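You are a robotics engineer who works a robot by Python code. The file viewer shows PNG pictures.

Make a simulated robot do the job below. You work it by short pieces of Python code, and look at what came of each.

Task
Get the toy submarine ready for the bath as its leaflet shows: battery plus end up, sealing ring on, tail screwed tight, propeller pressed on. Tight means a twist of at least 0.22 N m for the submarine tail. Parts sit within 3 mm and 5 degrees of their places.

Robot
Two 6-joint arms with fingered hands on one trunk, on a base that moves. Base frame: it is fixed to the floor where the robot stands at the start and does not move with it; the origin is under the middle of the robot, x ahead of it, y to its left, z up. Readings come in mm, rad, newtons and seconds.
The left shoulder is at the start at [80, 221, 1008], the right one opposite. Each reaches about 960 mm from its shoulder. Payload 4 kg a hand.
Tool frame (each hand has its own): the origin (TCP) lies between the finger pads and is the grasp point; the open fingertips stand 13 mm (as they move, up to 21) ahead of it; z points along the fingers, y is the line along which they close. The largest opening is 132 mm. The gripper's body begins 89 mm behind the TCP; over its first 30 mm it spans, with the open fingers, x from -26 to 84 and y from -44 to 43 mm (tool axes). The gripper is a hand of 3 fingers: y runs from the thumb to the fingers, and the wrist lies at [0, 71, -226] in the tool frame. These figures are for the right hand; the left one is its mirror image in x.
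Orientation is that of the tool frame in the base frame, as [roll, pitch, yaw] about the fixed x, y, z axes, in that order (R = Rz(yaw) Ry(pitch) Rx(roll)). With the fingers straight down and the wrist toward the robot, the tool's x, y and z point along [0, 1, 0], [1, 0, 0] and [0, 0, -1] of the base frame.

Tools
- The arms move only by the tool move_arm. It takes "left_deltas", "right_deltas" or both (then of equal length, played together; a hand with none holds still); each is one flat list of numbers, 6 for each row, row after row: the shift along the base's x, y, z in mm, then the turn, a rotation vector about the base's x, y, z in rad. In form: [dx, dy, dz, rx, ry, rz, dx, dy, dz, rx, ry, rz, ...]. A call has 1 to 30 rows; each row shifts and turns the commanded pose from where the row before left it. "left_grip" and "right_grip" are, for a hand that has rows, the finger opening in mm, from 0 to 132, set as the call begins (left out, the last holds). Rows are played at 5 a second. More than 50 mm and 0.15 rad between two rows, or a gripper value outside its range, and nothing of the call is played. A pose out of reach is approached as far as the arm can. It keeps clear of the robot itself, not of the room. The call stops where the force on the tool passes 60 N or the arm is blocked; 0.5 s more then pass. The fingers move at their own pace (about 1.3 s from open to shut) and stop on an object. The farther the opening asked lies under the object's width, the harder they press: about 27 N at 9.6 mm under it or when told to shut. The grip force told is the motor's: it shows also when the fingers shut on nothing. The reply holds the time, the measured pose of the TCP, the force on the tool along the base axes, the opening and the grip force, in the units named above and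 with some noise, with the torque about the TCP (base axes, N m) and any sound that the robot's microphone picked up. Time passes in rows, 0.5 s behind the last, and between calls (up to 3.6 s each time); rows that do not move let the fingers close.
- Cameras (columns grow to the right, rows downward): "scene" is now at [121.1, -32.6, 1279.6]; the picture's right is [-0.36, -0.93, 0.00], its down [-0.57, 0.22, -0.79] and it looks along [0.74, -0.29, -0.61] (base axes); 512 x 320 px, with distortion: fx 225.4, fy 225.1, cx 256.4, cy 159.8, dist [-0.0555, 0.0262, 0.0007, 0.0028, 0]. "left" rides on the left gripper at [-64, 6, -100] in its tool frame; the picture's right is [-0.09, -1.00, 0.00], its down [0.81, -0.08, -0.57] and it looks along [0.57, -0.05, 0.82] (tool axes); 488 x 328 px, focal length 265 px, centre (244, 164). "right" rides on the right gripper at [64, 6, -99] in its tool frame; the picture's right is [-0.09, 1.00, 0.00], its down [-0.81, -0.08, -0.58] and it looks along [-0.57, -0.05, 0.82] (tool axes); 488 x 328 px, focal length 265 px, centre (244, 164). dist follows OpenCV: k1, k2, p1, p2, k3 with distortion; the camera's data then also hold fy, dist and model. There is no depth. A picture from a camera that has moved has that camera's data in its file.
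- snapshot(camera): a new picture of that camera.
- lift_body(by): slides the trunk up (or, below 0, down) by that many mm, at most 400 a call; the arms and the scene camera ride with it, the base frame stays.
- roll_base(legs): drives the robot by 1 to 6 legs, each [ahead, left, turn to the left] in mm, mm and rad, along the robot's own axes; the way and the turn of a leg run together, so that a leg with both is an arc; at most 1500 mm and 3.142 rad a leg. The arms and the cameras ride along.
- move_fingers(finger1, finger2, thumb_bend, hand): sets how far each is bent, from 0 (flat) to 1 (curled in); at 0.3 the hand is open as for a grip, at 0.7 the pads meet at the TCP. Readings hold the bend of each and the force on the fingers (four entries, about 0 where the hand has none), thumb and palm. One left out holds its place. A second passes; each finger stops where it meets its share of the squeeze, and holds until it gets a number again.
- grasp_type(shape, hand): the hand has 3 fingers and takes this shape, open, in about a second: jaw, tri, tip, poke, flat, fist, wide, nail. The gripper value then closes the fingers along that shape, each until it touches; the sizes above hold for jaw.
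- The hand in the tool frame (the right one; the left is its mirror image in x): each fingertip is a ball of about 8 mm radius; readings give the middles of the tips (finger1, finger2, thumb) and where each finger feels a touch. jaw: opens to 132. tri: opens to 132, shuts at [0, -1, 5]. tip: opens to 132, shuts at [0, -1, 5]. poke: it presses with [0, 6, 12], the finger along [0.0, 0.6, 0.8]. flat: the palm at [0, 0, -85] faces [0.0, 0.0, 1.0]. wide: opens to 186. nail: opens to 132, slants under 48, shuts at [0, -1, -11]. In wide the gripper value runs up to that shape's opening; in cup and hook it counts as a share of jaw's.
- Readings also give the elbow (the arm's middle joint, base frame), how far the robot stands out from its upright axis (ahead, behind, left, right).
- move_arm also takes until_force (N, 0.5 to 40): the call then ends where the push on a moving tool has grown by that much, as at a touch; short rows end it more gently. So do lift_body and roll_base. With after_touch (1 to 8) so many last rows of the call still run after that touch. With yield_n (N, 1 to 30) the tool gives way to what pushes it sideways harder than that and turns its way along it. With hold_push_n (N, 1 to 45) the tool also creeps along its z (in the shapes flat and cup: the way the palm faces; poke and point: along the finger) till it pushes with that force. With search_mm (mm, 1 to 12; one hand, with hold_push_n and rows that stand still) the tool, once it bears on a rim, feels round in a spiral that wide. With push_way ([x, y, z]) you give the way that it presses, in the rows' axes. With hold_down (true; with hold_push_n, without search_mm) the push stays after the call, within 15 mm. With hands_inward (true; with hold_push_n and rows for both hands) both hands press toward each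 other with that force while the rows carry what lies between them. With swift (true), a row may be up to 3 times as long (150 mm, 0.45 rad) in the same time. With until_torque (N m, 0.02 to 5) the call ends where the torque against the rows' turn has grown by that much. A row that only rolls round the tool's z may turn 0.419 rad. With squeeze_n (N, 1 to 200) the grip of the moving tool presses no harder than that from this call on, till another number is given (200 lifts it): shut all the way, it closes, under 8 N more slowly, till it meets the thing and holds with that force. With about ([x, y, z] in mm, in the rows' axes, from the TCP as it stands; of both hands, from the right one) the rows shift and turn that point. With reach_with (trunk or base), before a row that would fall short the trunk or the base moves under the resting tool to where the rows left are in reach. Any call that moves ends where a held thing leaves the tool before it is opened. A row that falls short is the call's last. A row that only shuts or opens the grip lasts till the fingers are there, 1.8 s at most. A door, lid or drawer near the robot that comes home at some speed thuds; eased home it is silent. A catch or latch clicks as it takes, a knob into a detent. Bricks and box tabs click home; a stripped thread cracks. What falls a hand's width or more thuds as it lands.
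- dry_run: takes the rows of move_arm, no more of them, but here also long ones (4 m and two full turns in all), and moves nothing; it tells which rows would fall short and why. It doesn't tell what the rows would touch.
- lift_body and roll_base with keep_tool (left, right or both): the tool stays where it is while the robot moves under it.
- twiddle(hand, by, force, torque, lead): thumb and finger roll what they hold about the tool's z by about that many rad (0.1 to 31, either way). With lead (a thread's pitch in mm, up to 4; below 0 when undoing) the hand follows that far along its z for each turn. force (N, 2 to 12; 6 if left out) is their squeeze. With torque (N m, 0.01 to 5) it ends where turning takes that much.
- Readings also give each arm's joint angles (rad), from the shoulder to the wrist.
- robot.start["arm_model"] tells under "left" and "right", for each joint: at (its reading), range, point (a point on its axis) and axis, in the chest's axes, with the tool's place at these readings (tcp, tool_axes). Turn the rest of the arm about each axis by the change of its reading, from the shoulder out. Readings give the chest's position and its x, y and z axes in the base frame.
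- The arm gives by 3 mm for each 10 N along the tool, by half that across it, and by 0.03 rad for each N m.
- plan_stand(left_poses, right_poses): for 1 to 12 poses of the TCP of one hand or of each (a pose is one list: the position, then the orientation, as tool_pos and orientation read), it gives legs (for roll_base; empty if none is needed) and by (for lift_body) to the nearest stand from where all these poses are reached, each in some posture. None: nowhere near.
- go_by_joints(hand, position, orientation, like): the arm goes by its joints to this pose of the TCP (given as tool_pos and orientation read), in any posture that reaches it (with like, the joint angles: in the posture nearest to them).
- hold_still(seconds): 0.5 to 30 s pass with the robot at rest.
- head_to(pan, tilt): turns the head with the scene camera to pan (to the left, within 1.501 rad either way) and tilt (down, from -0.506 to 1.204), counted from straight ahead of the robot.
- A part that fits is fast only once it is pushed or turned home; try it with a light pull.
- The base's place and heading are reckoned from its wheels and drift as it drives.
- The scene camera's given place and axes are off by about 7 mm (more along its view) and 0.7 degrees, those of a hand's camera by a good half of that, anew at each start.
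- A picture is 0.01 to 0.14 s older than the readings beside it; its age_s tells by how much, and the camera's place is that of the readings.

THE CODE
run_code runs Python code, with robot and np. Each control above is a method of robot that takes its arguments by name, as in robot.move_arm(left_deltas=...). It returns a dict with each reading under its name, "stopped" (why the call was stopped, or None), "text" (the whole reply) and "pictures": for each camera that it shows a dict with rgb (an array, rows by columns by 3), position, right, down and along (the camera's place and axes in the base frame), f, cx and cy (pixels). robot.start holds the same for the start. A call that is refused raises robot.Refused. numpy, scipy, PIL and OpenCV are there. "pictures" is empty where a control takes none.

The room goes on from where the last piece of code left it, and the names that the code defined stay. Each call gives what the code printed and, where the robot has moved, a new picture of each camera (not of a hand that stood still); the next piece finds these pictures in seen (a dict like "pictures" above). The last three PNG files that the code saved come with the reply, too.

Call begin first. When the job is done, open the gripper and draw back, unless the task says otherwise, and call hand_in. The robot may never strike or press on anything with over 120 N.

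Request:
begin()

```text
The code runs in /workdir/runs/start0.
time: 0.0
left_tool_pos: [688.6, 441.8, 476.1]
left_orientation: [2.668, -0.165, 1.611]
left_wrist_force: [0.1, -1.2, 0.1]
left_ft_torque: [0.01, 0.02, 0.02]
left_width: 132.0
left_finger_force: 0.1
left_shape: jaw
left_bend: [0.3, 0.3, 0.3]
left_finger forces: [0.0, 0.1, 0.0, 0.1, 0.0, 0.0]
left_fingertips: [[-11.8, 74.3, 5.2], [11.9, 74.4, 4.8], [0.0, -75.1, 3.8]]
left_joint angles: [0.311, 0.634, 0.0, 0.993, -0.22, -1.796, -0.283]
left_elbow: [321.2, 299.2, 727.7]
right_tool_pos: [274.5, -199.1, 1067.9]
right_orientation: [-3.139, 0.0, 1.569]
right_wrist_force: [0.4, 0.5, -0.3]
right_ft_torque: [-0.02, 0.04, -0.02]
right_width: 132.1
right_finger_force: 0.1
right_shape: jaw
right_bend: [0.3, 0.3, 0.3]
right_finger forces: [0.0, 0.1, 0.1, 0.0, 0.0, 0.1]
right_fingertips: [[12.1, 73.8, 5.2], [-11.8, 73.9, 4.5], [0.1, -74.9, 3.7]]
right_joint angles: [-0.079, 1.367, 0.0, 2.218, -0.056, 2.004, 0.037]
right_elbow: [453.7, -189.7, 968.3]
trunk travel left (down, up): [-260.0, 580.0]
robot x, y, heading: [-0.3, -3.7, -0.002]
stands out: [769.0, 290.0, 465.0, 297.0]
chest position: [3.4, 0.6, 1007.1]
chest axes: [[1.0, 0.0, -0.0033], [0.0, 1.0, -0.0006], [0.0033, 0.0006, 1.0]]
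head pan, tilt: [-0.367, 0.653]
at 0 s; pictures: scene, right, left
```

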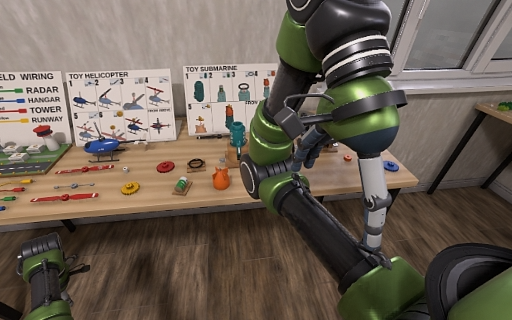

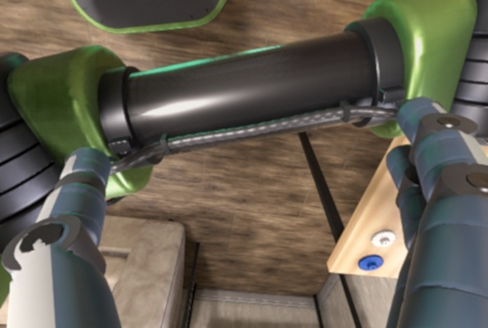

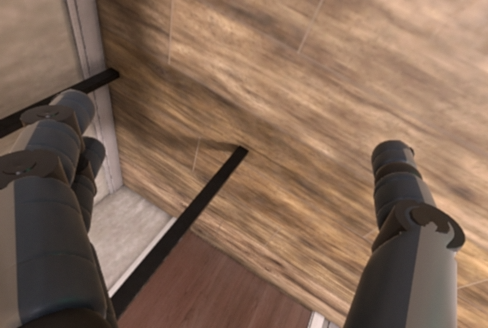

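```python
import numpy as np, cv2
from PIL import Image
print(robot.start.keys())
for k,v in robot.start['pictures'].items():
    print(k,{a:b for a,b in v.items() if a!='rgb'})
print(robot.start['arm_model'])
def up(p,name,box=None,s=3):
    im=Image.fromarray(p['rgb'] if isinstance(p,dict) else p)
    if box: im=im.crop(box)
    im=im.resize((int(im.width*s),int(im.height*s)),Image.LANCZOS); im.save(name)
up(robot.start['pictures']['scene'],'a.png',(130,50,420,230),5)
```

```text
dict_keys(['stopped', 'text', 'time', 'left_tool_pos', 'left_orientation', 'left_wrist_force', 'left_ft_torque', 'left_width', 'left_finger_force', 'left_shape', 'left_bend', 'left_finger forces', 'left_fingertips', 'left_joint angles', 'left_elbow', 'right_tool_pos', 'right_orientation', 'right_wrist_force', 'right_ft_torque', 'right_width', 'right_finger_force', 'right_shape', 'right_bend', 'right_finger forces', 'right_fingertips', 'right_joint angles', 'right_elbow', 'trunk travel left (down, up)', 'robot x, y, heading', 'stands out', 'chest position', 'chest axes', 'head pan, tilt', 'pictures', 'arm_model'])
scene {'position': array([ 121.1,  -32.6, 1279.6]), 'right': array([-0.3589, -0.9334,  0.0017]), 'down': array([-0.5692,  0.2174, -0.7929]), 'along': array([ 0.7397, -0.2856, -0.6093]), 'f': 225.4, 'cx': 256.4, 'cy': 159.8, 'fy': 225.1, 'dist': array([-0.0555,  0.0262,  0.0007,  0.0028,  0.    ]), 'model': 'radial', 'age_s': 0.047}
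right {'position': array([ 280.2, -134.1, 1167.1]), 'right': array([ 9.956e-01, -9.310e-02, -6.000e-04]), 'down': array([-0.0758, -0.8146,  0.575 ]), 'along': array([-0.054 , -0.5725, -0.8181]), 'f': 264.8, 'cx': 244.0, 'cy': 164.0, 'age_s': 0.039}
left {'position': array([651.8, 363.7, 556.7]), 'right': array([-0.8852, -0.0525, -0.4622]), 'down': array([-0.3581,  0.7113,  0.6048]), 'along': array([ 0.297 ,  0.7009, -0.6485]), 'f': 264.8, 'cx': 244.0, 'cy': 164.0, 'age_s': 0.033}
{'left': {'at': [0.31015, 0.6339, 0.0, 0.99292, -0.22026, -1.79542, -0.28257], 'range': [[-1.8675, 1.8675], [-1.15192, 2.16421], [0.0, 0.0], [0.03491, 2.56563], [-2.86234, 2.86234], [-2.00713, 2.00713], [-3.00197, 3.00197]], 'point': [[76.4, 220.2, 104.1], [76.7, 220.2, 0.5], [140.5, 240.6, -89.9], [318.2, 297.5, -278.3], [424.4, 331.5, -309.7], [645.5, 402.4, -295.9], [629.9, 413.0, -363.3]], 'axis': [[-0.0033, -0.0006, 1.0], [0.3052, -0.9523, 0.0004], [0.0, 0.0, 0.0], [0.3052, -0.9523, 0.0004], [-0.9506, -0.3047, -0.0593], [0.3102, -0.9254, -0.2177], [0.223, -0.1518, 0.9629]], 'slides': [False, False, False, False, False, False, False], 'tcp': [685.3, 442.4, -525.5], 'tool_axes': [[-0.0402, 0.9855, 0.1647], [0.8895, -0.0398, 0.4552], [0.4552, 0.1648, -0.875]]}, 'right': {'at': [-0.07837, 1.36729, 0.0, 2.21796, -0.05515, 2.00294, 0.037], 'range': [[-1.8675, 1.8675], [-1.15192, 2.16421], [0.0, 0.0], [0.03491, 2.56563], [-2.86234, 2.86234], [-2.00713, 2.00713], [-3.00197, 3.00197]], 'point': [[76.4, -221.5, 103.9], [76.7, -221.4, 0.3], [186.6, -212.8, -22.1], [450.6, -192.1, -37.1], [437.6, -193.1, 78.0], [337.4, -201.1, 287.7], [292.7, -201.0, 233.8]], 'axis': [[0.0033, 0.0006, -1.0], [0.0783, -0.9969, -0.0003], [0.0, 0.0, 0.0], [0.0783, -0.9969, -0.0003], [-0.4309, -0.0341, 0.9018], [0.0286, -0.9993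, -0.0241], [-0.6386, 0.0003, -0.7696]], 'slides': [False, False, False, False, False, False, False], 'tcp': [267.9, -201.0, 61.7], 'tool_axes': [[-0.0002, 1.0, 0.0005], [1.0, 0.0002, 0.0055], [0.0055, 0.0005, -1.0]]}}
at 0 s; pictures: a.png
```

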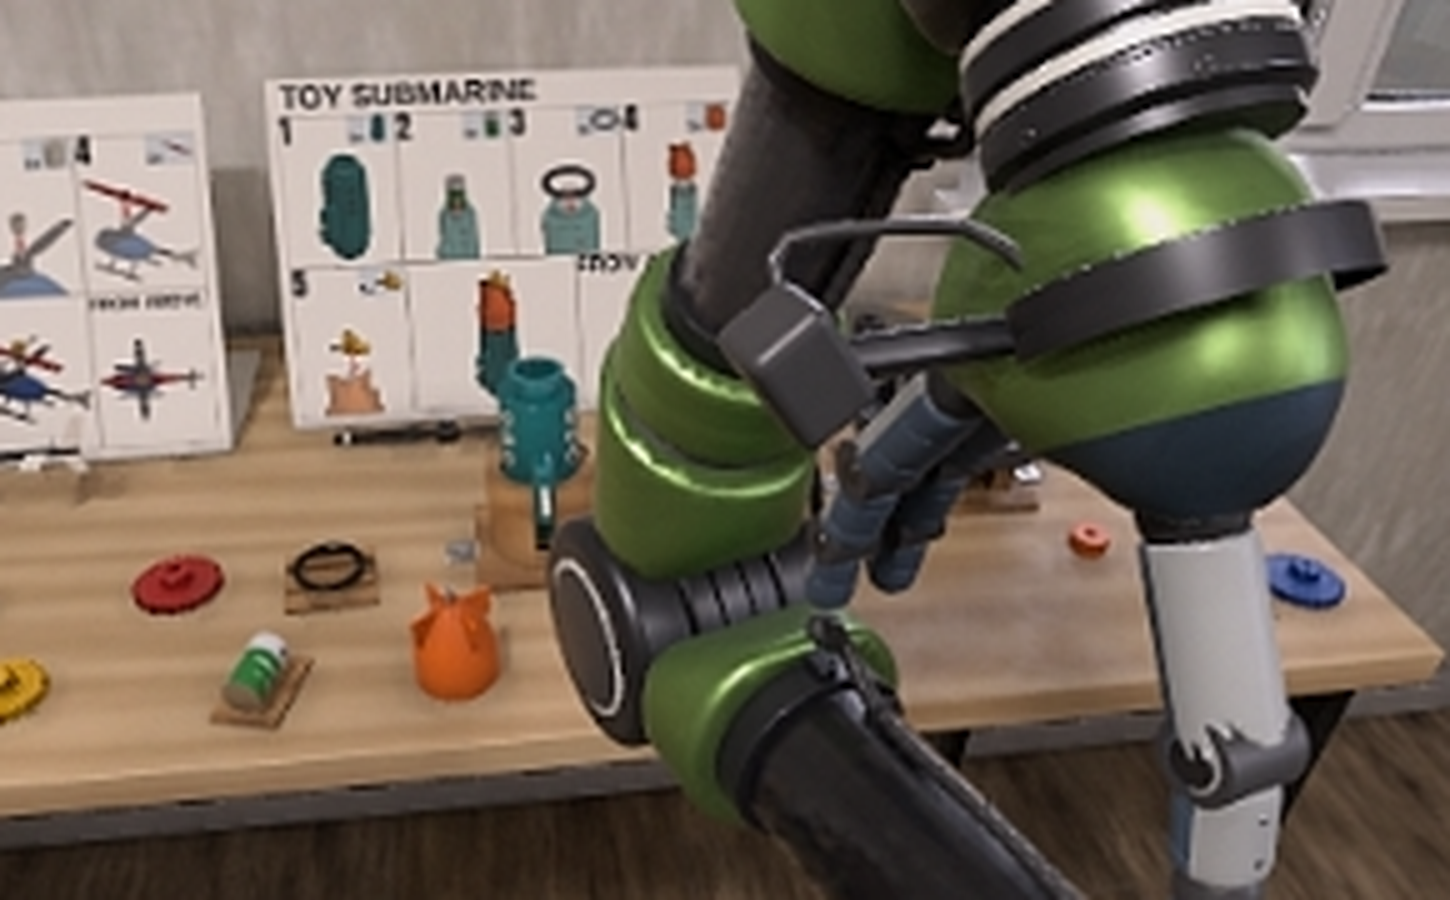

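```python
from scipy.spatial.transform import Rotation as Rot
np.set_printoptions(precision=3,suppress=True,linewidth=150)
def ray(p,u,v):
    fy=p.get('fy',p['f'])
    if 'dist' in p and p['dist'] is not None:
        K=np.array([[p['f'],0,p['cx']],[0,fy,p['cy']],[0,0,1]])
        x,y=cv2.undistortPoints(np.array([[[u,v]]],float),K,np.array(p['dist'],float))[0,0]
    else: x,y=(u-p['cx'])/p['f'],(v-p['cy'])/fy
    d=p['along']+x*p['right']+y*p['down']; return d/np.linalg.norm(d)
def onz(p,u,v,z):
    d=ray(p,u,v); o=p['position']; return o+d*(z-o[2])/d[2]
def proj(p,X):
    X=np.atleast_2d(np.array(X,float))-p['position']
    c=np.stack([X@p['right'],X@p['down'],X@p['along']],1)
    fy=p.get('fy',p['f'])
    K=np.array([[p['f'],0,p['cx']],[0,fy,p['cy']],[0,0,1]])
    d=np.array(p['dist'],float) if 'dist' in p else np.zeros(5)
    return cv2.projectPoints(c,np.zeros(3),np.zeros(3),K,d)[0][:,0].squeeze()
def tri(obs):
    A=np.zeros((3,3));b=np.zeros(3)
    for p,u,v in obs:
        d=ray(p,u,v);M=np.eye(3)-np.outer(d,d);A+=M;b+=M@p['position']
    X=np.linalg.solve(A,b)
    return X,[np.round(proj(p,X)-[u,v],1) for p,u,v in obs]
S0=robot.start['pictures']['scene']; R0=robot.start['pictures']['right']
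print(tri([(S0,391,166),(R0,371,262)]))
print(tri([(S0,418,180),(R0,328,270)]))
for z in (720,760):
  for uv in [(0,222),(130,212),(250,201),(418,180),(221,186),(181,185),(196,164),(236,160),(190,136)]:
    print(z,uv,onz(S0,*uv,z))
print(robot.dry_run(right_deltas=[0,-250,-50,0,0,0])['text'])
```

```text
(array([ 519.134, -692.743,  792.718]), [array([ 0.4, -1.6]), array([-1.7, -2.3])])
(array([ 417.981, -689.984,  810.927]), [array([ 0.4, -1.1]), array([-0.8, -1.5])])
720 (0, 222) [790.583 553.408 720.   ]
720 (130, 212) [689.966 178.642 720.   ]
720 (250, 201) [ 599.789 -195.059  720.   ]
720 (418, 180) [ 471.883 -810.779  720.   ]
720 (221, 186) [ 702.816 -122.763  720.   ]
720 (181, 185) [758.62  10.71 720.  ]
720 (196, 164) [860.99  -59.355 720.   ]
720 (236, 160) [ 828.878 -216.788  720.   ]
720 (190, 136) [1087.219  -66.236  720.   ]
760 (0, 222) [742.728 511.52  760.   ]
760 (130, 212) [649.304 163.542 760.   ]
760 (250, 201) [ 565.572 -183.447  760.   ]
760 (418, 180) [ 446.81  -755.155  760.   ]
760 (221, 186) [ 661.235 -116.318  760.   ]
760 (181, 185) [713.05    7.614 760.   ]
760 (196, 164) [808.103 -57.442 760.   ]
760 (236, 160) [ 778.286 -203.622  760.   ]
760 (190, 136) [1018.161  -63.832  760.   ]
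right hand would fall short: row 1 (row 1: joint 5 at its end (1 is at the shoulder); short by 210.0 mm and 0.0 rad; no clear posture reaches the last pose from here; it does with the base 141.0 mm ahead and -141.0 to the left and the trunk moved by -150.0; it does with the tool turned by [-0.367, 0.367, 0.0] rad about the base axes; with reach_with the robot looks for a place from which the rows are in reach)
right fingertips at the last pose, as now bent (base frame): [[348.0, -438.0, 1013.0], [348.0, -462.0, 1013.0], [199.0, -450.0, 1014.0]]
at 0 s; pictures: scene
```

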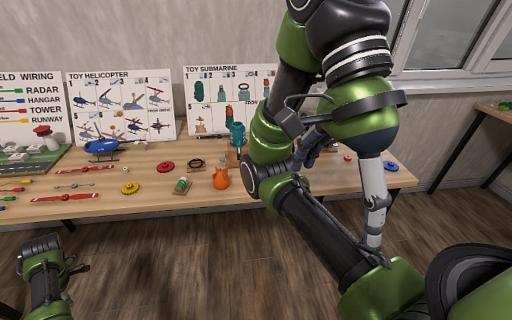

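```python
from scipy.optimize import least_squares
AM=robot.start['arm_model']
last=robot.start
def fk_chest(h,q,pts=False):
    m=AM[h];R=np.eye(3);t=np.zeros(3);P=[]
    for i in range(7):
        a=np.array(m['axis'][i]);p=np.array(m['point'][i])
        P.append(R@p+t)
        if np.linalg.norm(a)<.5: continue
        Ri=Rot.from_rotvec(a/np.linalg.norm(a)*(q[i]-m['at'][i])).as_matrix()
        t=R@(p-Ri@p)+t;R=R@Ri
    T=np.array(m['tool_axes']).T
    U,_,V=np.linalg.svd(T);T=U@V
    if pts: return np.array(P)
    return R@np.array(m['tcp'])+t,R@T
def chest(r=None):
    r=r or last
    return np.array(r['chest position']),np.array(r['chest axes']).T
def fk(h,q,ch=None):
    c,C=ch or chest();p,R=fk_chest(h,q);return c+C@p,C@R
def fkpts(h,q,ch=None):
    c,C=ch or chest();return fk_chest(h,q,True)@C.T+c
def E2R(e): return Rot.from_euler('xyz',e).as_matrix()
def R2E(R): return Rot.from_matrix(R).as_euler('xyz')
idx=[0,1,3,4,5,6]
def ik(h,p,R,q0,ch=None):
    rg=np.array(AM[h]['range'])[idx]
    def f(x):
        q=np.zeros(7);q[idx]=x;a,B=fk(h,q,ch)
        return np.r_[a-p,300*Rot.from_matrix(B@R.T).as_rotvec()]
    x0=np.clip(np.array(q0)[idx],rg[:,0]+1e-3,rg[:,1]-1e-3)
    s=least_squares(f,x0,bounds=(rg[:,0],rg[:,1]),max_nfev=60)
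    q=np.zeros(7);q[idx]=s.x
    return q,np.linalg.norm(s.fun)
def ikall(h,p,R,ch=None,n=12):
    rg=np.array(AM[h]['range']);out=[];rs=np.random.RandomState(0)
    for i in range(n):
        q0=rs.uniform(rg[:,0],rg[:,1]);q0[0]=0;q0[1]=rs.uniform(0,1.5)
        q,e=ik(h,p,R,q0,ch)
        if e<1 and not any(np.abs(q-o).max()<.05 for o in out): out.append(q)
    return out
for h in('left','right'):
    p,R=fk(h,last[h+'_joint angles']);print(p,R2E(R));print(fkpts(h,last[h+'_joint angles']))
Rdown=np.array([[0,1,0],[1,0,0],[0,0,-1.]])
def Rz(a): return Rot.from_rotvec([0,0,a]).as_matrix()
def Ry(a): return Rot.from_rotvec([0,a,0]).as_matrix()
def Rx(a): return Rot.from_rotvec([a,0,0]).as_matrix()
for yaw in np.arange(-180,180,30):
    print(yaw,ikall('right',np.array([600,-150,900]),Rz(np.radians(yaw))@Rdown))
```

```text
[686.738 443.09  479.128] [ 2.666 -0.165  1.611]
[[  80.144  220.862 1110.816]
 [  80.102  220.8   1007.215]
 [ 143.595  241.203  916.599]
 [ 320.643  298.146  727.597]
 [ 426.716  332.219  695.846]
 [ 647.798  403.315  708.916]
 [ 631.947  413.834  641.561]]
[ 271.737 -200.097 1067.901] [ 3.139 -0.     1.571]
[[  80.143 -220.838 1110.881]
 [  80.101 -220.8   1007.28 ]
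 [ 189.915 -212.145  984.48 ]
 [ 453.848 -191.288  968.52 ]
 [ 441.257 -192.224 1083.666]
 [ 341.806 -200.157 1293.727]
 [ 296.97  -200.062 1239.939]]
-180 []
-150 []
-120 []
-90 []
-60 []
-30 []
0 []
30 []
60 []
90 []
120 []
150 []
at 0 s; pictures: none, as the robot has not moved
```

```python
for dz in (150,300,450):
  ch=(np.array([3.4,0,1007+dz]),np.eye(3))
  for x in (450,600):
    print('dz',dz,'x',x)
    for yaw in np.arange(-180,180,30):
        s=ikall('right',np.array([x,-150,880]),Rz(np.radians(yaw))@Rdown,ch,n=6)
        print('  ',yaw,[np.round(q[idx],2).tolist() for q in s])
```

```text
dz 150 x 450
   -180 []
   -150 []
   -120 []
   -90 []
   -60 []
   -30 []
   0 []
   30 []
   60 []
   90 []
   120 []
   150 []
dz 150 x 600
   -180 []
   -150 [[-0.08, 0.53, 1.96, -2.85, 1.84, -0.27], [-0.08, 0.53, 1.96, 0.29, -1.84, 2.87]]
   -120 [[-0.02, 0.58, 1.87, -2.51, 1.96, -0.63], [-0.02, 0.58, 1.87, 0.64, -1.96, 2.51]]
   -90 []
   -60 []
   -30 []
   0 []
   30 []
   60 []
   90 []
   120 []
   150 [[-0.23, 0.55, 1.92, -0.48, -1.89, -2.68], [-0.23, 0.55, 1.92, 2.66, 1.89, 0.46]]
dz 300 x 450
   -180 [[-0.23, -0.07, 2.29, -0.15, -1.53, -2.95]]
   -150 [[-0.12, -0.07, 2.28, 0.26, -1.56, 2.82]]
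   -120 [[-0.03, -0.0, 2.21, -2.55, 1.76, -0.77], [-0.03, -0.0, 2.21, 0.59, -1.76, 2.37]]
   -90 []
   -60 []
   -30 []
   0 []
   30 []
   60 []
   90 []
   120 [[-0.38, 0.06, 2.14, 2.39, 1.96, 1.04], [-0.38, 0.06, 2.14, -0.76, -1.96, -2.1]]
   150 [[-0.33, -0.03, 2.23, -0.51, -1.69, -2.48], [-0.33, -0.03, 2.23, 2.63, 1.69, 0.66]]
dz 300 x 600
   -180 []
   -150 [[-0.08, 0.3, 1.81, -2.86, 1.47, -0.38], [-0.08, 0.3, 1.81, 0.28, -1.47, 2.76]]
   -120 [[-0.02, 0.36, 1.72, -2.56, 1.66, -0.84], [-0.02, 0.36, 1.72, 0.58, -1.66, 2.3]]
   -90 [[-0.0, 0.45, 1.59, -2.39, 1.92, -1.26], [-0.0, 0.45, 1.59, 0.75, -1.92, 1.88]]
   -60 []
   -30 []
   0 []
   30 []
   60 []
   90 []
   120 [[-0.27, 0.4, 1.66, 2.45, 1.79, 1.06], [-0.27, 0.4, 1.66, -0.69, -1.79, -2.08]]
   150 [[-0.23, 0.33, 1.77, -0.45, -1.56, -2.51], [-0.23, 0.33, 1.77, 2.69, 1.56, 0.63]]
dz 450 x 450
   -180 [[-0.23, -0.2, 1.95, -0.17, -1.07, -2.88]]
   -150 [[-0.12, -0.19, 1.94, -2.85, 1.11, -0.45], [-0.12, -0.19, 1.94, 0.29, -1.11, 2.69]]
   -120 [[-0.03, -0.13, 1.88, -2.55, 1.38, -1.02], [-0.03, -0.13, 1.88, 0.59, -1.38, 2.12]]
   -90 [[-0.0, -0.03, 1.78, -2.44, 1.71, -1.45], [-0.0, -0.03, 1.78, 0.71, -1.71, 1.69]]
   -60 []
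   -30 []
   0 []
   30 []
   60 []
   90 [[-0.37, 0.04, 1.7, 2.44, 1.94, 1.74]]
   120 [[-0.38, -0.06, 1.81, 2.45, 1.62, 1.34], [-0.38, -0.06, 1.81, -0.69, -1.62, -1.8]]
   150 [[-0.33, -0.15, 1.9, -0.53, -1.29, -2.26], [-0.33, -0.15, 1.9, 2.61, 1.29, 0.88]]
dz 450 x 600
   -180 [[-0.16, 0.19, 1.51, -0.12, -1.02, -2.96]]
   -150 [[-0.08, 0.21, 1.49, -2.82, 1.08, -0.51], [-0.08, 0.21, 1.49, 0.32, -1.08, 2.63]]
   -120 [[-0.02, 0.28, 1.39, -2.54, 1.32, -1.07], [-0.02, 0.28, 1.39, 0.6, -1.32, 2.07]]
   -90 [[-0.0, 0.38, 1.24, -2.44, 1.61, -1.53], [-0.0, 0.38, 1.24, 0.7, -1.61, 1.61]]
   -60 [[-0.02, 0.5, 1.06, -2.51, 1.88, -1.98], [-0.02, 0.5, 1.06, 0.63, -1.88, 1.16]]
   -30 []
   0 []
   30 []
   60 [[-0.23, 0.56, 0.96, 2.61, 1.99, 2.23]]
   90 [[-0.27, 0.44, 1.15, 2.46, 1.76, 1.76]]
   120 [[-0.27, 0.33, 1.32, 2.47, 1.47, 1.32], [-0.27, 0.33, 1.32, -0.67, -1.47, -1.82]]
   150 [[-0.23, 0.24, 1.45, -0.49, -1.19, -2.32], [-0.23, 0.24, 1.45, 2.65, 1.19, 0.82]]
at 0 s; pictures: none, as the robot has not moved
```

```python
def pose(h,r=None):
    r=r or last
    return np.array(r[h+'_tool_pos'],float),E2R(r[h+'_orientation'])
def brief(r,hs=('left','right')):
    print('t',r['time'],'stopped:',r['stopped'])
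    for h in hs:
        print(' ',h,'p',r[h+'_tool_pos'],'o',r[h+'_orientation'],'F',r[h+'_wrist_force'],'T',r[h+'_ft_torque'],'w',r[h+'_width'],'g',r[h+'_finger_force'],'q',r[h+'_joint angles'])
    for l in r['text'].split('\n'):
        k=l.split(':')[0]
        if k not in r and l.strip(): print('  >',l)
def do(fn,hs=('left','right'),q=False,**k):
    global last
    r=getattr(robot,fn)(**k);last=r
    if not q or r['stopped']: brief(r,hs)
    return r
def rows_to(h,p=None,R=None,step=40,rstep=0.12,n=None):
    p0,R0=pose(h)
    dp=np.zeros(3) if p is None else np.array(p,float)-p0
    dr=np.zeros(3) if R is None else Rot.from_matrix(R@R0.T).as_rotvec()
    n=n or max(1,int(np.ceil(max(np.linalg.norm(dp)/step,np.linalg.norm(dr)/rstep))))
    return [list(np.r_[dp,dr]/n)]*n
def flat(rows): return [float(x) for r in rows for x in r]
def mv(h,p=None,R=None,step=40,rstep=0.12,grip=None,q=False,still=0,**k):
    rows=rows_to(h,p,R,step,rstep)+[[0]*6]*still
    for i in range(0,len(rows),30):
        kk=dict(k);kk[h+'_deltas']=flat(rows[i:i+30])
        if grip is not None: kk[h+'_grip']=grip
        r=do('move_arm',(h,),q,**kk)
        if r['stopped']: break
    return r
def dry(h,p=None,R=None):
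    print(robot.dry_run(**{h+'_deltas':flat(rows_to(h,p,R,n=6))})['text'])
dry('left',[430,400,520])
q,e=ik('left',np.array([430,400,520.]),pose('left')[1],last['left_joint angles']);print(q,e,fkpts('left',q))
```

```text
left hand would fall short: row 3, 4, 5, 6 (row 3: joint 5 at its end (1 is at the shoulder); short by 24.0 mm and 0.0 rad; the last pose is in reach with the trunk moved by 100.0 mm; with reach_with the robot looks for a place from which the rows are in reach)
left fingertips at the last pose, as now bent (base frame): [[498.0, 387.0, 549.0], [497.0, 410.0, 553.0], [364.0, 404.0, 485.0]]
[ 0.439 -0.126  0.     2.089 -0.262 -2.007 -0.497] 32.44643275907551 [[  80.144  220.862 1110.816]
 [  80.11   220.795 1007.215]
 [  67.355  214.802  895.589]
 [  71.49   216.784  630.468]
 [ 176.189  265.913  637.166]
 [ 370.781  357.302  725.965]
 [ 360.218  370.486  658.045]]
at 0 s; pictures: scene
```

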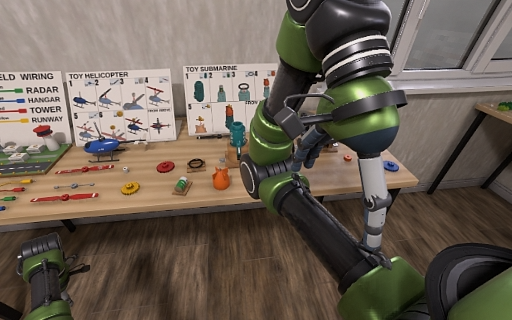

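```python
for tgt in ([430,400,440],[400,380,420]):
    q,e=ik('left',np.array(tgt,float),pose('left')[1],last['left_joint angles']);print(q,e)
dry('left',[400,380,420])
r=mv('left',[400,380,420])
```

```text
[ 0.421 -0.103  0.     1.899 -0.25  -1.937 -0.435] 9.058503530888288e-14
[ 0.401 -0.202  0.     1.934 -0.242 -1.88  -0.399] 4.642541962789366e-13
every row is in reach
left fingertips at the last pose, as now bent (base frame): [[468.0, 367.0, 449.0], [467.0, 391.0, 453.0], [334.0, 384.0, 384.0]]
t 2.2 stopped: None
  left p [400.1, 382.2, 422.6] o [2.668, -0.164, 1.61] F [0.1, 0.9, 0.4] T [-0.01, 0.01, 0.0] w 132.0 g 0.0 q [0.408, -0.201, 0.0, 1.944, -0.243, -1.888, -0.408]
at 2 s; pictures: scene, left
```

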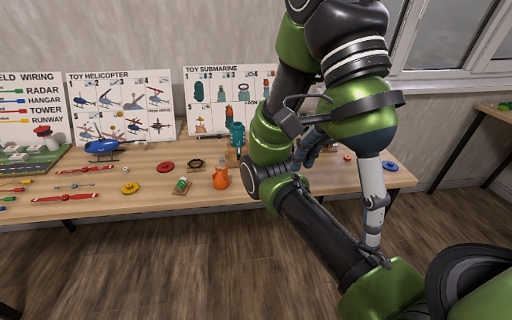

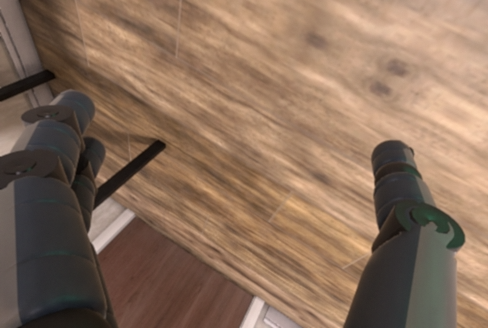

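```python
r=do('lift_body',by=350)
print(r['chest position'])
Rt=Rz(np.radians(-160))@Rdown
s=ikall('right',np.array([430,-480,1020.]),Rt);print(s)
```

```text
t 7.1 stopped: None
  left p [400.4, 382.0, 773.3] o [2.668, -0.164, 1.61] F [-0.3, 0.1, 0.7] T [0.0, -0.02, -0.02] w 132.0 g 0.1 q [0.407, -0.201, 0.0, 1.948, -0.243, -1.892, -0.408]
  right p [275.8, -201.3, 1416.9] o [-3.139, 0.002, 1.569] F [-0.1, -0.4, 0.0] T [0.04, -0.02, 0.02] w 132.1 g 0.1 q [-0.077, 1.367, 0.0, 2.213, -0.054, 2.005, 0.037]
[1.8, 0.1, 1356.4]
[array([ 0.782,  0.308,  0.   ,  2.124, -2.454,  1.986, -0.7  ]), array([ 0.782,  0.308,  0.   ,  2.124,  0.688, -1.986,  2.441])]
at 7 s; pictures: scene, right, left
```

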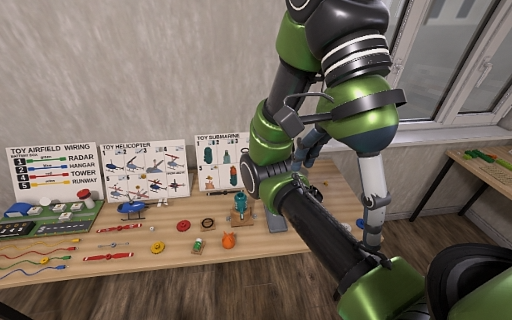

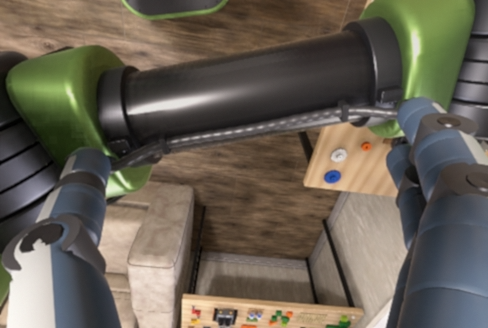

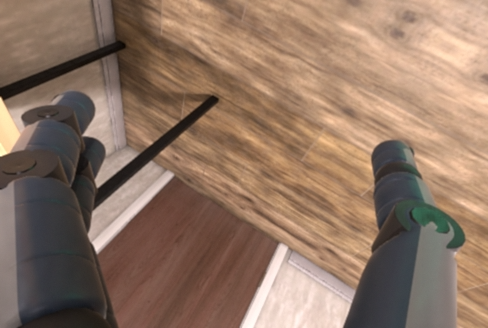

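```python
CAM={'right':dict(p=np.array([64,6,-99.]),r=np.array([-0.09,1,0]),d=np.array([-.81,-.08,-.58]),a=np.array([-.57,-.05,.82])),
     'left':dict(p=np.array([-64,6,-100.]),r=np.array([-0.09,-1,0]),d=np.array([.81,-.08,-.57]),a=np.array([.57,-.05,.82]))}
for h in CAM:
    p,R=pose(h,robot.start);c=robot.start['pictures'][h]
    CAM[h]=dict(p=R.T@(c['position']-p),r=R.T@c['right'],d=R.T@c['down'],a=R.T@c['along'])
    print(CAM[h])
def campose(h,cp,tgt,roll=0,upv=(0,0,1)):
    a=np.array(tgt,float)-cp;a/=np.linalg.norm(a)
    r=np.cross(a,upv);r/=np.linalg.norm(r);d=np.cross(a,r)
    r,d=r*np.cos(roll)+d*np.sin(roll),d*np.cos(roll)-r*np.sin(roll)
    c=CAM[h];R=np.stack([r,d,a],1)@np.stack([c['r'],c['d'],c['a']],1).T
    U,_,V=np.linalg.svd(R);R=U@V
    return np.array(cp)-R@c['p'],R
for cp in ([560,-150,1200],[650,-170,1150]):
  p,R=campose('right',np.array(cp,float),[830,-200,860]);print(p,R2E(R),R[:,2],ikall('right',p,R))
```

```text
{'p': array([ 65.01 ,   5.326, -99.214]), 'r': array([-0.091,  0.996, -0.002]), 'd': array([-0.815, -0.076, -0.575]), 'a': array([-0.573, -0.051,  0.818])}
{'p': array([ -62.279,    6.48 , -100.147]), 'r': array([-0.093, -0.996, -0.001]), 'd': array([ 0.815, -0.075, -0.575]), 'a': array([ 0.573, -0.054,  0.818])}
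[ 636.041 -164.524 1109.973] [ 2.835 -1.278  0.138] [ 0.946 -0.173 -0.275] [array([-0.078,  0.034,  0.   ,  2.25 , -2.626,  1.075, -1.853]), array([-0.078,  0.034,  0.   ,  2.25 ,  0.516, -1.075,  1.288])]
[ 715.332 -181.329 1051.504] [ 2.929 -1.164  0.068] [ 0.91  -0.15  -0.386] [array([-0.009,  0.2  ,  0.   ,  1.925, -2.515,  1.068, -1.933]), array([-0.009,  0.2  ,  0.   ,  1.925,  0.626, -1.068,  1.208])]
at 7 s; pictures: none, as the robot has not moved
```

```python
def gj(h,p,R,like=None,q=False):
    k=dict(hand=h,position=[float(x) for x in p],orientation=[float(x) for x in R2E(R)])
    if like is not None: k['like']=[float(x) for x in like]
    return do('go_by_joints',(h,),q,**k)
p,R=campose('right',np.array([560,-150,1200.]),[830,-200,860])
r=gj('right',p,R,[-0.078,0.034,0,2.25,0.516,-1.075,1.288])
```

```text
Traceback (most recent call last):
  File "code9", line 7, in <module>
    r=gj('right',p,R,[-0.078,0.034,0,2.25,0.516,-1.075,1.288])
  File "code9", line 5, in gj
    return do('go_by_joints',(h,),q,**k)
  File "code5", line 14, in do
    r=getattr(robot,fn)(**k);last=r
Refused: it found no way there; nothing moved
at 7 s; pictures: scene
```

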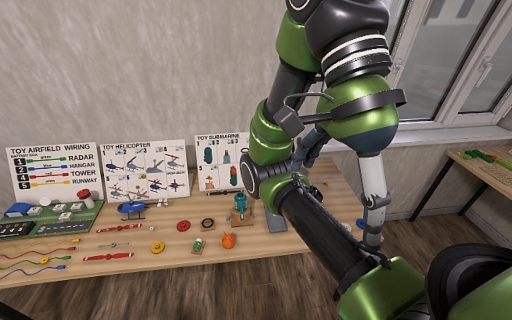

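```python
qa=np.array(last['right_joint angles']);qb=np.array([-0.078,0.034,0,2.25,0.516,-1.075,1.288])
for t in np.linspace(0,1,9):
    q=qa+(qb-qa)*t;p,R=fk('right',q);print(t,p,R[:,2],fkpts('right',q)[5])
```

```text
0.0 [ 270.847 -201.272 1418.271] [ 0.    -0.001 -1.   ] [ 341.553 -201.142 1643.897]
0.125 [ 208.177 -232.578 1441.518] [-0.509 -0.176 -0.843] [ 383.855 -197.831 1595.902]
0.25 [ 194.254 -264.299 1506.66 ] [-0.831 -0.366 -0.419] [ 417.612 -195.169 1541.791]
0.375 [ 246.087 -286.541 1576.988] [-0.842 -0.525  0.124] [ 441.973 -193.227 1483.068]
0.5 [ 355.848 -291.576 1610.808] [-0.53  -0.61   0.589] [ 456.347 -192.053 1421.355]
0.625 [ 491.96  -276.399 1576.796] [-0.003 -0.599  0.801] [ 460.417 -191.677 1358.341]
0.75 [ 609.384 -243.982 1466.338] [ 0.542 -0.496  0.678] [ 454.148 -192.105 1295.739]
0.875 [ 665.589 -202.8   1297.746] [ 0.903 -0.337  0.267] [ 437.785 -193.322 1235.238]
1.0 [ 636.138 -164.7   1110.292] [ 0.946 -0.173 -0.275] [ 411.843 -195.293 1178.458]
at 7 s; pictures: none, as the robot has not moved
```

```python
way=[qa,np.array([0.1,0.8,0,2.0,0,1.7,0.2]),np.array([0.1,0.4,0,1.9,0.1,1.0,0.5]),np.array([0.0,0.25,0,2.0,0.3,0.3,0.8]),np.array([-0.05,0.15,0,2.1,0.4,-0.4,1.1]),qb]
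for a,b in zip(way[:-1],way[1:]):
  for t in (0.5,1):
    q=a+(b-a)*t;p,R=fk('right',q);print(t,p,R[:,2],fkpts('right',q)[5])
for w in way[1:]:
    p,R=fk('right',w)
    try: r=gj('right',p,R,w)
    except robot.Refused as e: print(w,e);break
```

```text
0.5 [ 271.376 -229.364 1402.051] [-0.519 -0.055 -0.853] [ 448.766 -225.695 1558.336]
1 [ 289.219 -260.666 1391.26 ] [-0.889 -0.039 -0.455] [ 521.976 -265.901 1432.499]
0.5 [ 327.65  -289.292 1430.213] [-0.977 -0.167  0.133] [ 541.497 -267.822 1331.671]
1 [ 421.914 -322.133 1424.749] [-0.692 -0.334  0.64 ] [ 537.631 -267.395 1225.969]
0.5 [ 500.091 -334.127 1423.744] [-0.302 -0.54   0.786] [ 519.03  -243.375 1206.251]
1 [ 582.811 -320.506 1385.562] [ 0.159 -0.634  0.757] [ 498.171 -221.335 1188.339]
0.5 [ 645.016 -290.917 1331.924] [ 0.539 -0.593  0.598] [ 480.203 -211.294 1182.289]
1 [ 680.142 -247.468 1255.462] [ 0.819 -0.476  0.32 ] [ 461.727 -202.165 1177.138]
0.5 [ 673.216 -204.974 1182.805] [ 0.945 -0.326  0.03 ] [ 436.961 -198.371 1177.204]
1 [ 636.138 -164.7   1110.292] [ 0.946 -0.173 -0.275] [ 411.843 -195.293 1178.458]
[0.1 0.8 0.  2.  0.  1.7 0.2] it found no way there; nothing moved
at 7 s; pictures: scene
```

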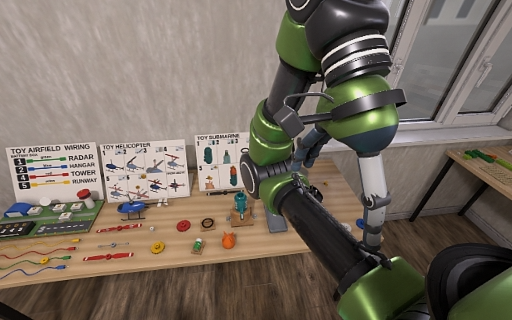

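```python
def rows_joint(h,qs,step=40,rstep=0.12):
    qs=[np.array(last[h+'_joint angles'])]+[np.array(q) for q in qs];rows=[]
    for a,b in zip(qs[:-1],qs[1:]):
        n=1
        while True:
            P=[fk(h,a+(b-a)*t) for t in np.linspace(0,1,n+1)]
            rr=[np.r_[P[i+1][0]-P[i][0],Rot.from_matrix(P[i+1][1]@P[i][1].T).as_rotvec()] for i in range(n)]
            if all(np.linalg.norm(r[:3])<step and np.linalg.norm(r[3:])<rstep for r in rr): break
            n+=1
        rows+=rr
    return rows
rows=rows_joint('right',way[1:4]);print(len(rows))
print(robot.dry_run(right_deltas=flat(rows))['text'])
```

```text
29
every row is in reach
right fingertips at the last pose, as now bent (base frame): [[527.0, -363.0, 1368.0], [544.0, -374.0, 1355.0], [638.0, -276.0, 1416.0]]
at 7 s; pictures: scene
```

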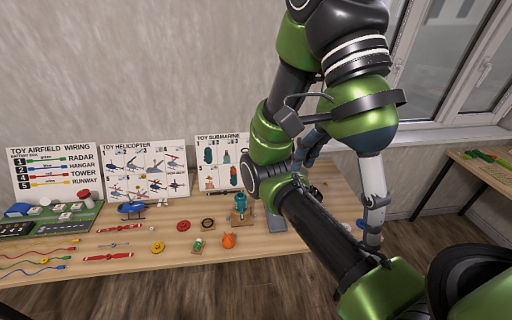

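```python
r=do('move_arm',('right',),right_deltas=flat(rows))
if not r['stopped']:
    for w in way[4:]:
        p,R=fk('right',w)
        try: r=gj('right',p,R,w)
        except robot.Refused as e: print(w,e);break
```

```text
t 14.1 stopped: None
  right p [586.0, -319.1, 1386.9] o [-0.459, -0.566, 2.557] F [0.2, 0.4, 0.0] T [0.02, 0.0, -0.02] w 132.1 g 0.0 q [-0.003, 0.253, 0.0, 2.005, 0.318, 0.295, 0.777]
t 15.7 stopped: None
  right p [679.4, -248.4, 1255.0] o [-0.272, -1.233, 2.898] F [-0.1, -0.6, -0.9] T [0.03, -0.03, -0.03] w 132.1 g 0.1 q [-0.051, 0.143, 0.0, 2.114, 0.379, -0.401, 1.121]
t 17.2 stopped: None
  right p [636.3, -163.4, 1109.8] o [2.849, -1.28, 0.125] F [1.0, 0.1, 0.3] T [-0.03, 0.0, 0.02] w 132.1 g 0.1 q [-0.075, 0.028, 0.0, 2.258, 0.522, -1.073, 1.286]
at 17 s; pictures: scene, right
```

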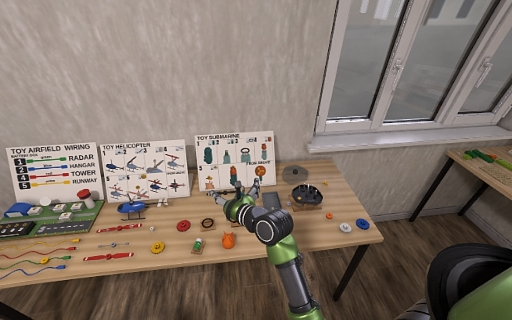

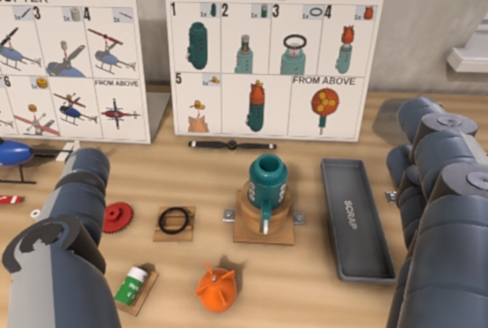

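```python
V1=seen['right'];S1=seen['scene']
up(V1,'a.png',(90,120,420,328),4)
p,R=campose('right',np.array([700,-175,1110.]),[950,-230,930]);print(p,R[:,2],ik('right',p,R,last['right_joint angles']))
r=mv('right',p,R)
V2=r['pictures']['right'];up(V2,'b.png',None,3)
```

```text
[ 796.776 -196.736 1044.73 ] [ 0.977 -0.213 -0.   ] (array([-0.008,  0.281,  0.   ,  1.528,  1.037, -0.557,  0.508]), np.float64(2.5983839284721313e-12))
t 18.8 stopped: None
  right p [798.1, -200.6, 1045.5] o [1.574, -1.477, 1.351] F [0.0, 0.5, 0.3] T [0.0, 0.0, 0.03] w 132.1 g 0.2 q [0.0, 0.279, 0.0, 1.539, 1.035, -0.565, 0.508]
Traceback (most recent call last):
  File "code14", line 6, in <module>
    V2=r['pictures']['right'];up(V2,'b.png',None,3)
       ~~~~~~~~~~~~~^^^^^^^^^
KeyError: 'right'
at 19 s; pictures: scene, right, a.png
```

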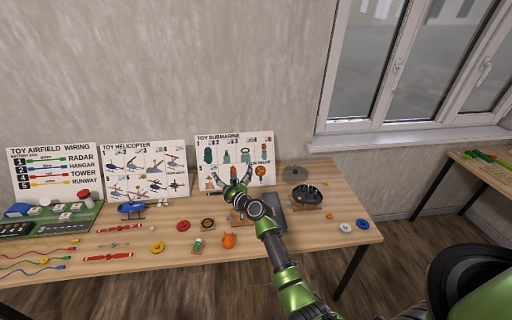

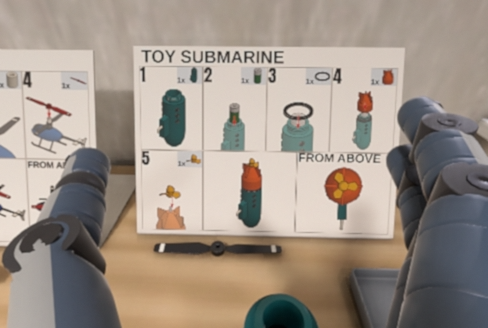

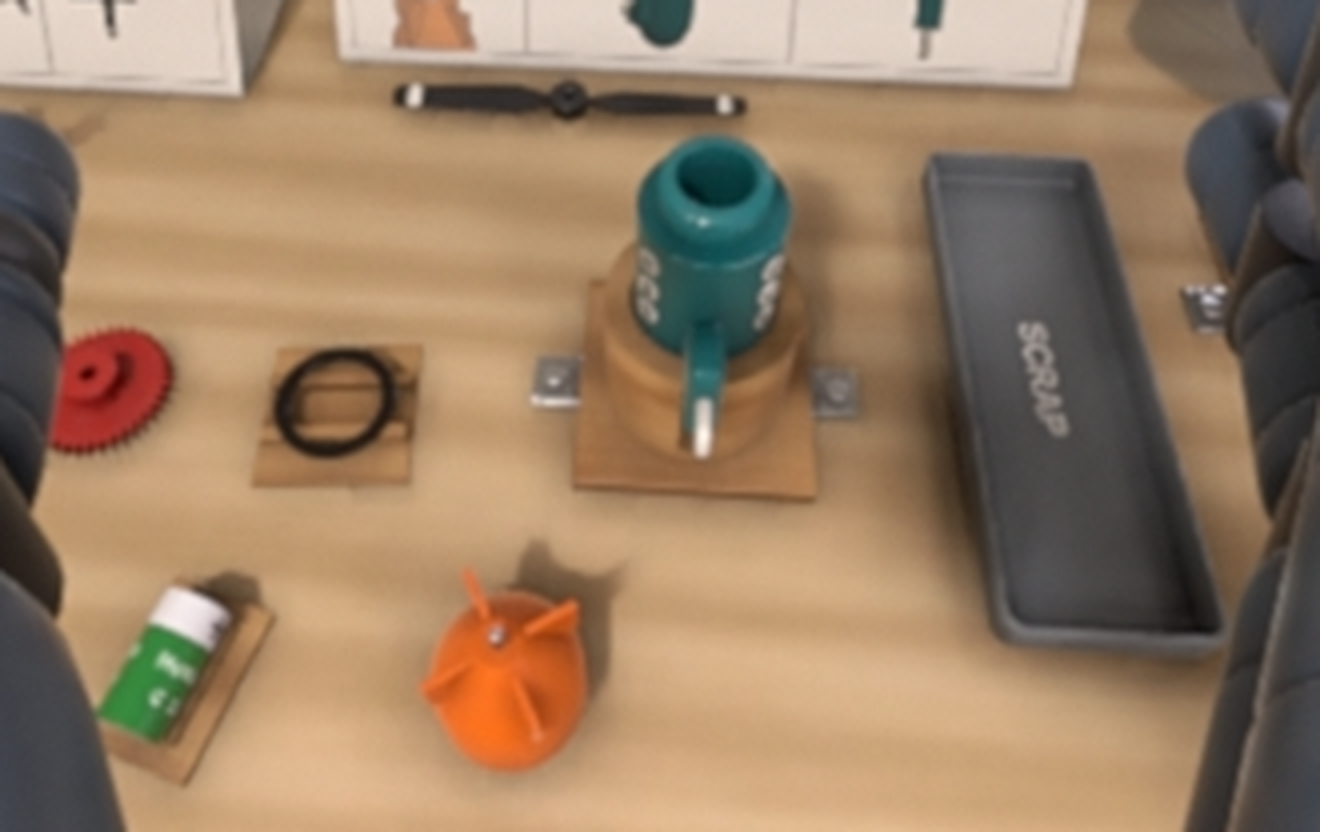

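```python
def snap(c): 
    r=robot.snapshot(camera=c); return r['pictures'][c]
V2=seen['right'];S2=seen['scene']
up(V2,'a.png',(130,40,410,245),5)
up(S2,'b.png',(0,130,400,290),4)
print(r['pictures'].keys())
```

```text
dict_keys([])
at 19 s; pictures: a.png, b.png
```

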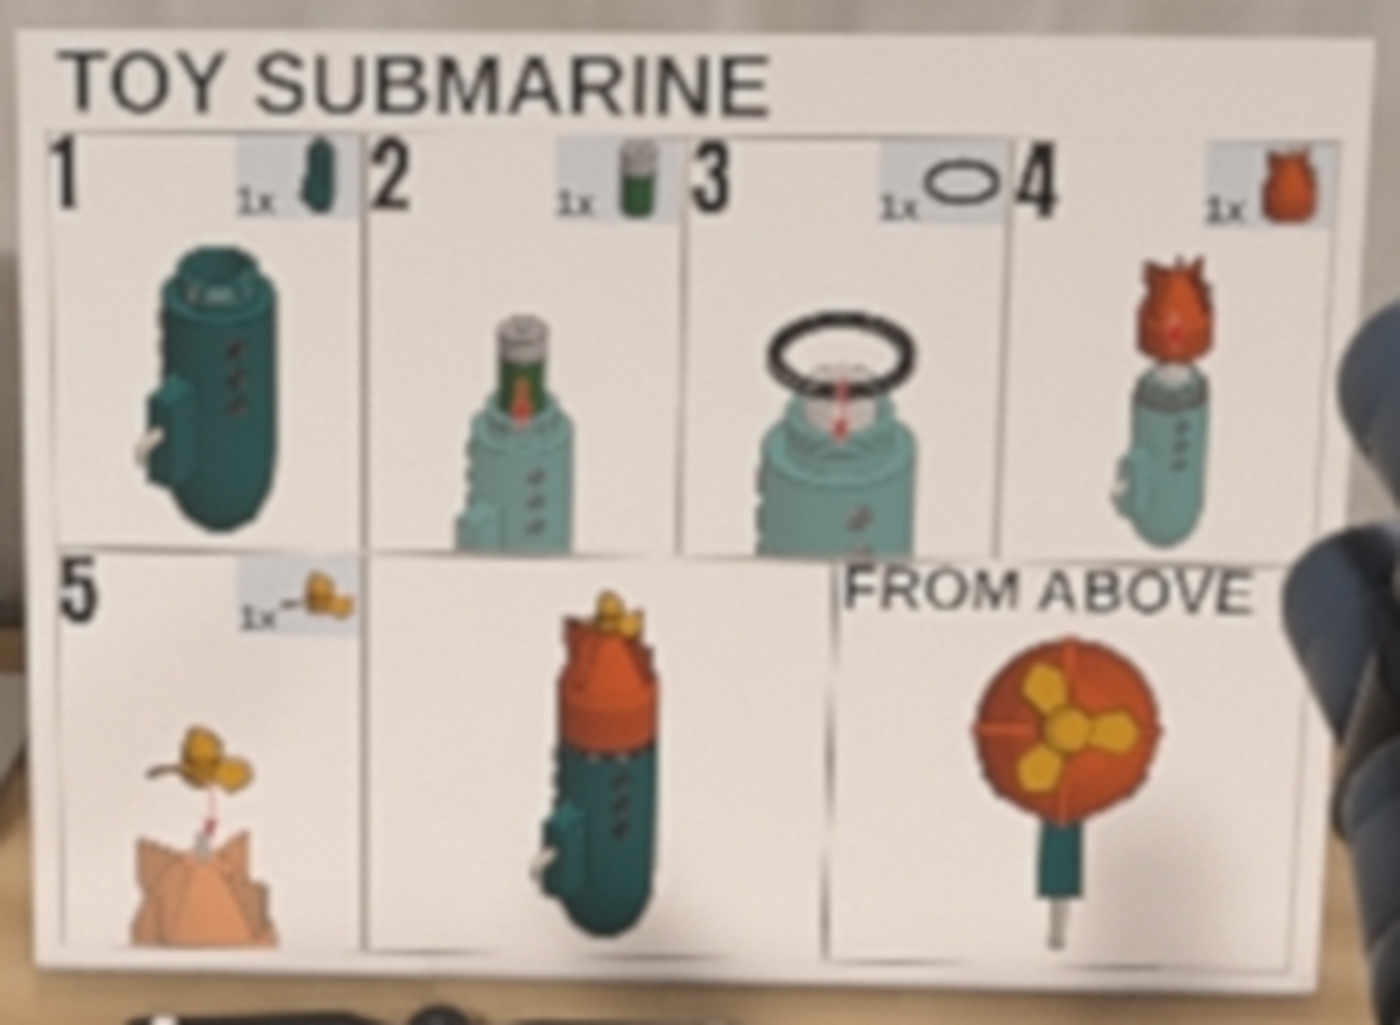

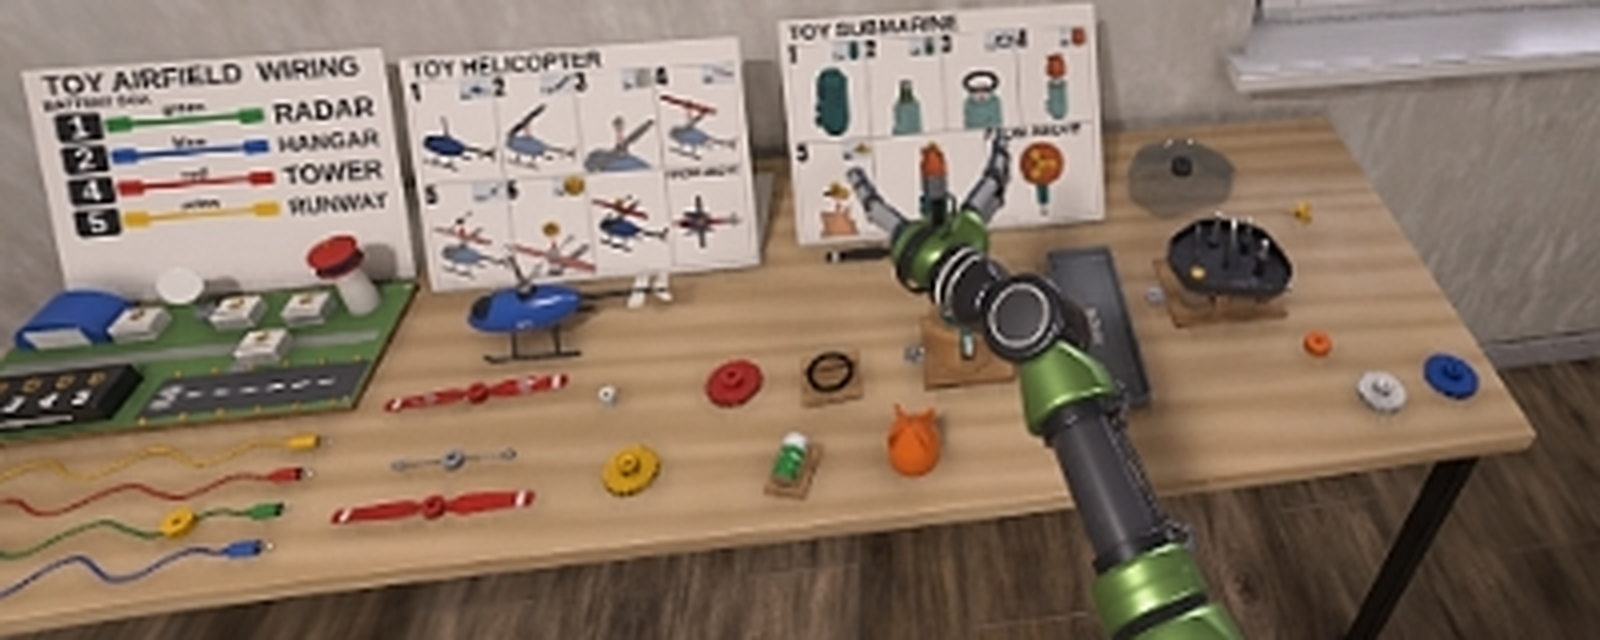

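```python
def c1(x,y): return (90+(x+.5)/4-.5,120+(y+.5)/4-.5)
def c2(x,y): return (0+(x+.5)/4-.5,130+(y+.5)/4-.5)
def c0(x,y): return (130+(x+.5)/5-.5,50+(y+.5)/5-.5)
print('rotor hub',tri([(V1,*c1(568,98)),(V2,217.5,248),(S0,*c0(450,432))]))
print('ring',tri([(V1,*c1(336,402)),(S2,*c2(830,372)),(S0,*c0(329,565))]))
print('tail pin',tri([(V1,*c1(497,634)),(S0,*c0(450,596))]))
print('hull top',tri([(V1,*c1(717,178)),(V2,280,316),(S0,*c0(538,371))]))
print('redgear',tri([(V1,*c1(88,373)),(S2,*c2(734,375)),(S0,*c0(178,572))]))
print('batt',tri([(V1,*c1(170,660)),(S2,*c2(791,457)),(S0,*c0(258,668))]))
print('stand corner',tri([(V1,*c1(573,490)),(S2,*c2(925,389)),(S0,*c0(476,588))]))
for n,uv in dict(prop=(1301,212),gb=(1230,255),cover=(1182,166),corner=(1534,438),farcorner=(1327,117),edgeL=(0,615)).items(): print(n,onz(S2,*c2(*uv),795))
```

```text
rotor hub (array([ 974.696, -191.966,  756.437]), [array([-0.9,  0.6]), array([-1.6, -1.1]), array([ 1.1, -0. ])])
ring (array([803.897, -56.865, 766.766]), [array([-3.3, -0.8]), array([ 1. , -0.3]), array([0.3, 0.7])])
tail pin (array([ 673.65 , -123.692,  821.749]), [array([-2. , -0.3]), array([0.9, 0. ])])
hull top (array([ 787.668, -222.84 ,  906.286]), [array([-1.8, -0.1]), array([-2. ,  0.4]), array([ 1.1, -0.2])])
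redgear (array([838.835,  51.103, 766.163]), [array([-1. , -0.6]), array([ 0.6, -0.1]), array([-0.2,  0.4])])
batt (array([703.335,   4.673, 773.357]), [array([-3.4, -1.3]), array([ 1.1, -0. ]), array([0.2, 0.6])])
stand corner (array([ 743.715, -153.873,  764.843]), [array([-4.3, -0.2]), array([ 1. , -0.3]), array([0.7, 0.2])])
prop [ 813.75  -695.225  795.   ]
gb [ 778.993 -563.977  795.   ]
cover [ 955.948 -591.857  795.   ]
corner [ 431.005 -723.942  795.   ]
farcorner [ 978.598 -856.321  795.   ]
edgeL [785.391 702.485 795.   ]
at 19 s; pictures: none, as the robot has not moved
```

```python
th=-0.245;nv=np.array([np.cos(th),np.sin(th),0]);lv=np.array([-np.sin(th),np.cos(th),0])
parts=dict(hull=[788,-223,935],ring=[804,-57,772],tail=[674,-124,780],batt=[703,5,775])
def yawrange(h,p,ch):
    q=np.array([0,0.3,0,1.7,0,-1.2,0.]);ok=[]
    for yaw in range(-180,180,15):
        q0=q.copy();q0[6]=np.clip(-np.radians(yaw)*.95,-2.9,2.9);q0[4]=-0.6*np.sin(np.radians(yaw))
        s,e=ik(h,np.array(p,float),Rz(th+np.radians(yaw))@Rdown,q0,ch)
        if e<1: ok.append(yaw)
    return ok
for n0,l0,cz in [(200,100,1360),(200,100,1480),(260,100,1480),(200,100,1580)]:
    ch=(nv*n0+lv*l0+[0,0,cz],Rz(th));print(n0,l0,cz)
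    for k,p in parts.items(): print('  ',k,yawrange('right',p,ch))
```

```text
200 100 1360
   hull [-150, -135, -120, -105, -90, -75, 105, 120, 135, 150, 165]
   ring [-135, -120, -105, -90, -75, -60, -45, -30, 90, 105, 120, 135, 150, 165]
   tail [-150, -135, -120, -105, -90, -75, -60, -45, 90, 105, 120, 135, 150, 165]
   batt [-135, -120, -105, -90, -75, -60, -45, -30, 90, 105, 120, 135, 150, 165]
200 100 1480
   hull [-150, -135, -120, -105, -90, -75, -60, -45, 75, 90, 105, 120, 135, 150, 165]
   ring [-135, -120, -105, 165]
   tail [-150, -135, -120, -105, -90, -75, -60, -45, -30, -15, 0, 15, 30, 45, 60, 75, 90, 105, 120, 135, 150, 165]
   batt [-135, -120, -105, -90, -75, -60, -45, -30, 105, 120, 135, 150, 165]
260 100 1480
   hull [-150, -135, -120, -105, -90, -75, -60, 90, 105, 120, 135, 150, 165]
   ring [-135, -120, -105, -90, -75, -60, 120, 135, 150, 165]
   tail [-150, -135, -120, -105, -90, -75, -60, -45, -30, -15, 0, 15, 45, 60, 75, 90, 105, 120, 135, 150, 165]
   batt [-135, -120, -105, -90, -75, -60, -45, -30, -15, 0, 15, 30, 45, 60, 75, 90, 105, 120, 135, 150, 165]
200 100 1580
   hull [-165, -150, -135, -120, -105, -90, -75, -60, 75, 90, 105, 120, 135, 150, 165]
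   ring []
   tail [-150, -135, -120, -105, -90, -75, 120, 135, 150, 165]
   batt []
at 19 s; pictures: none, as the robot has not moved
```

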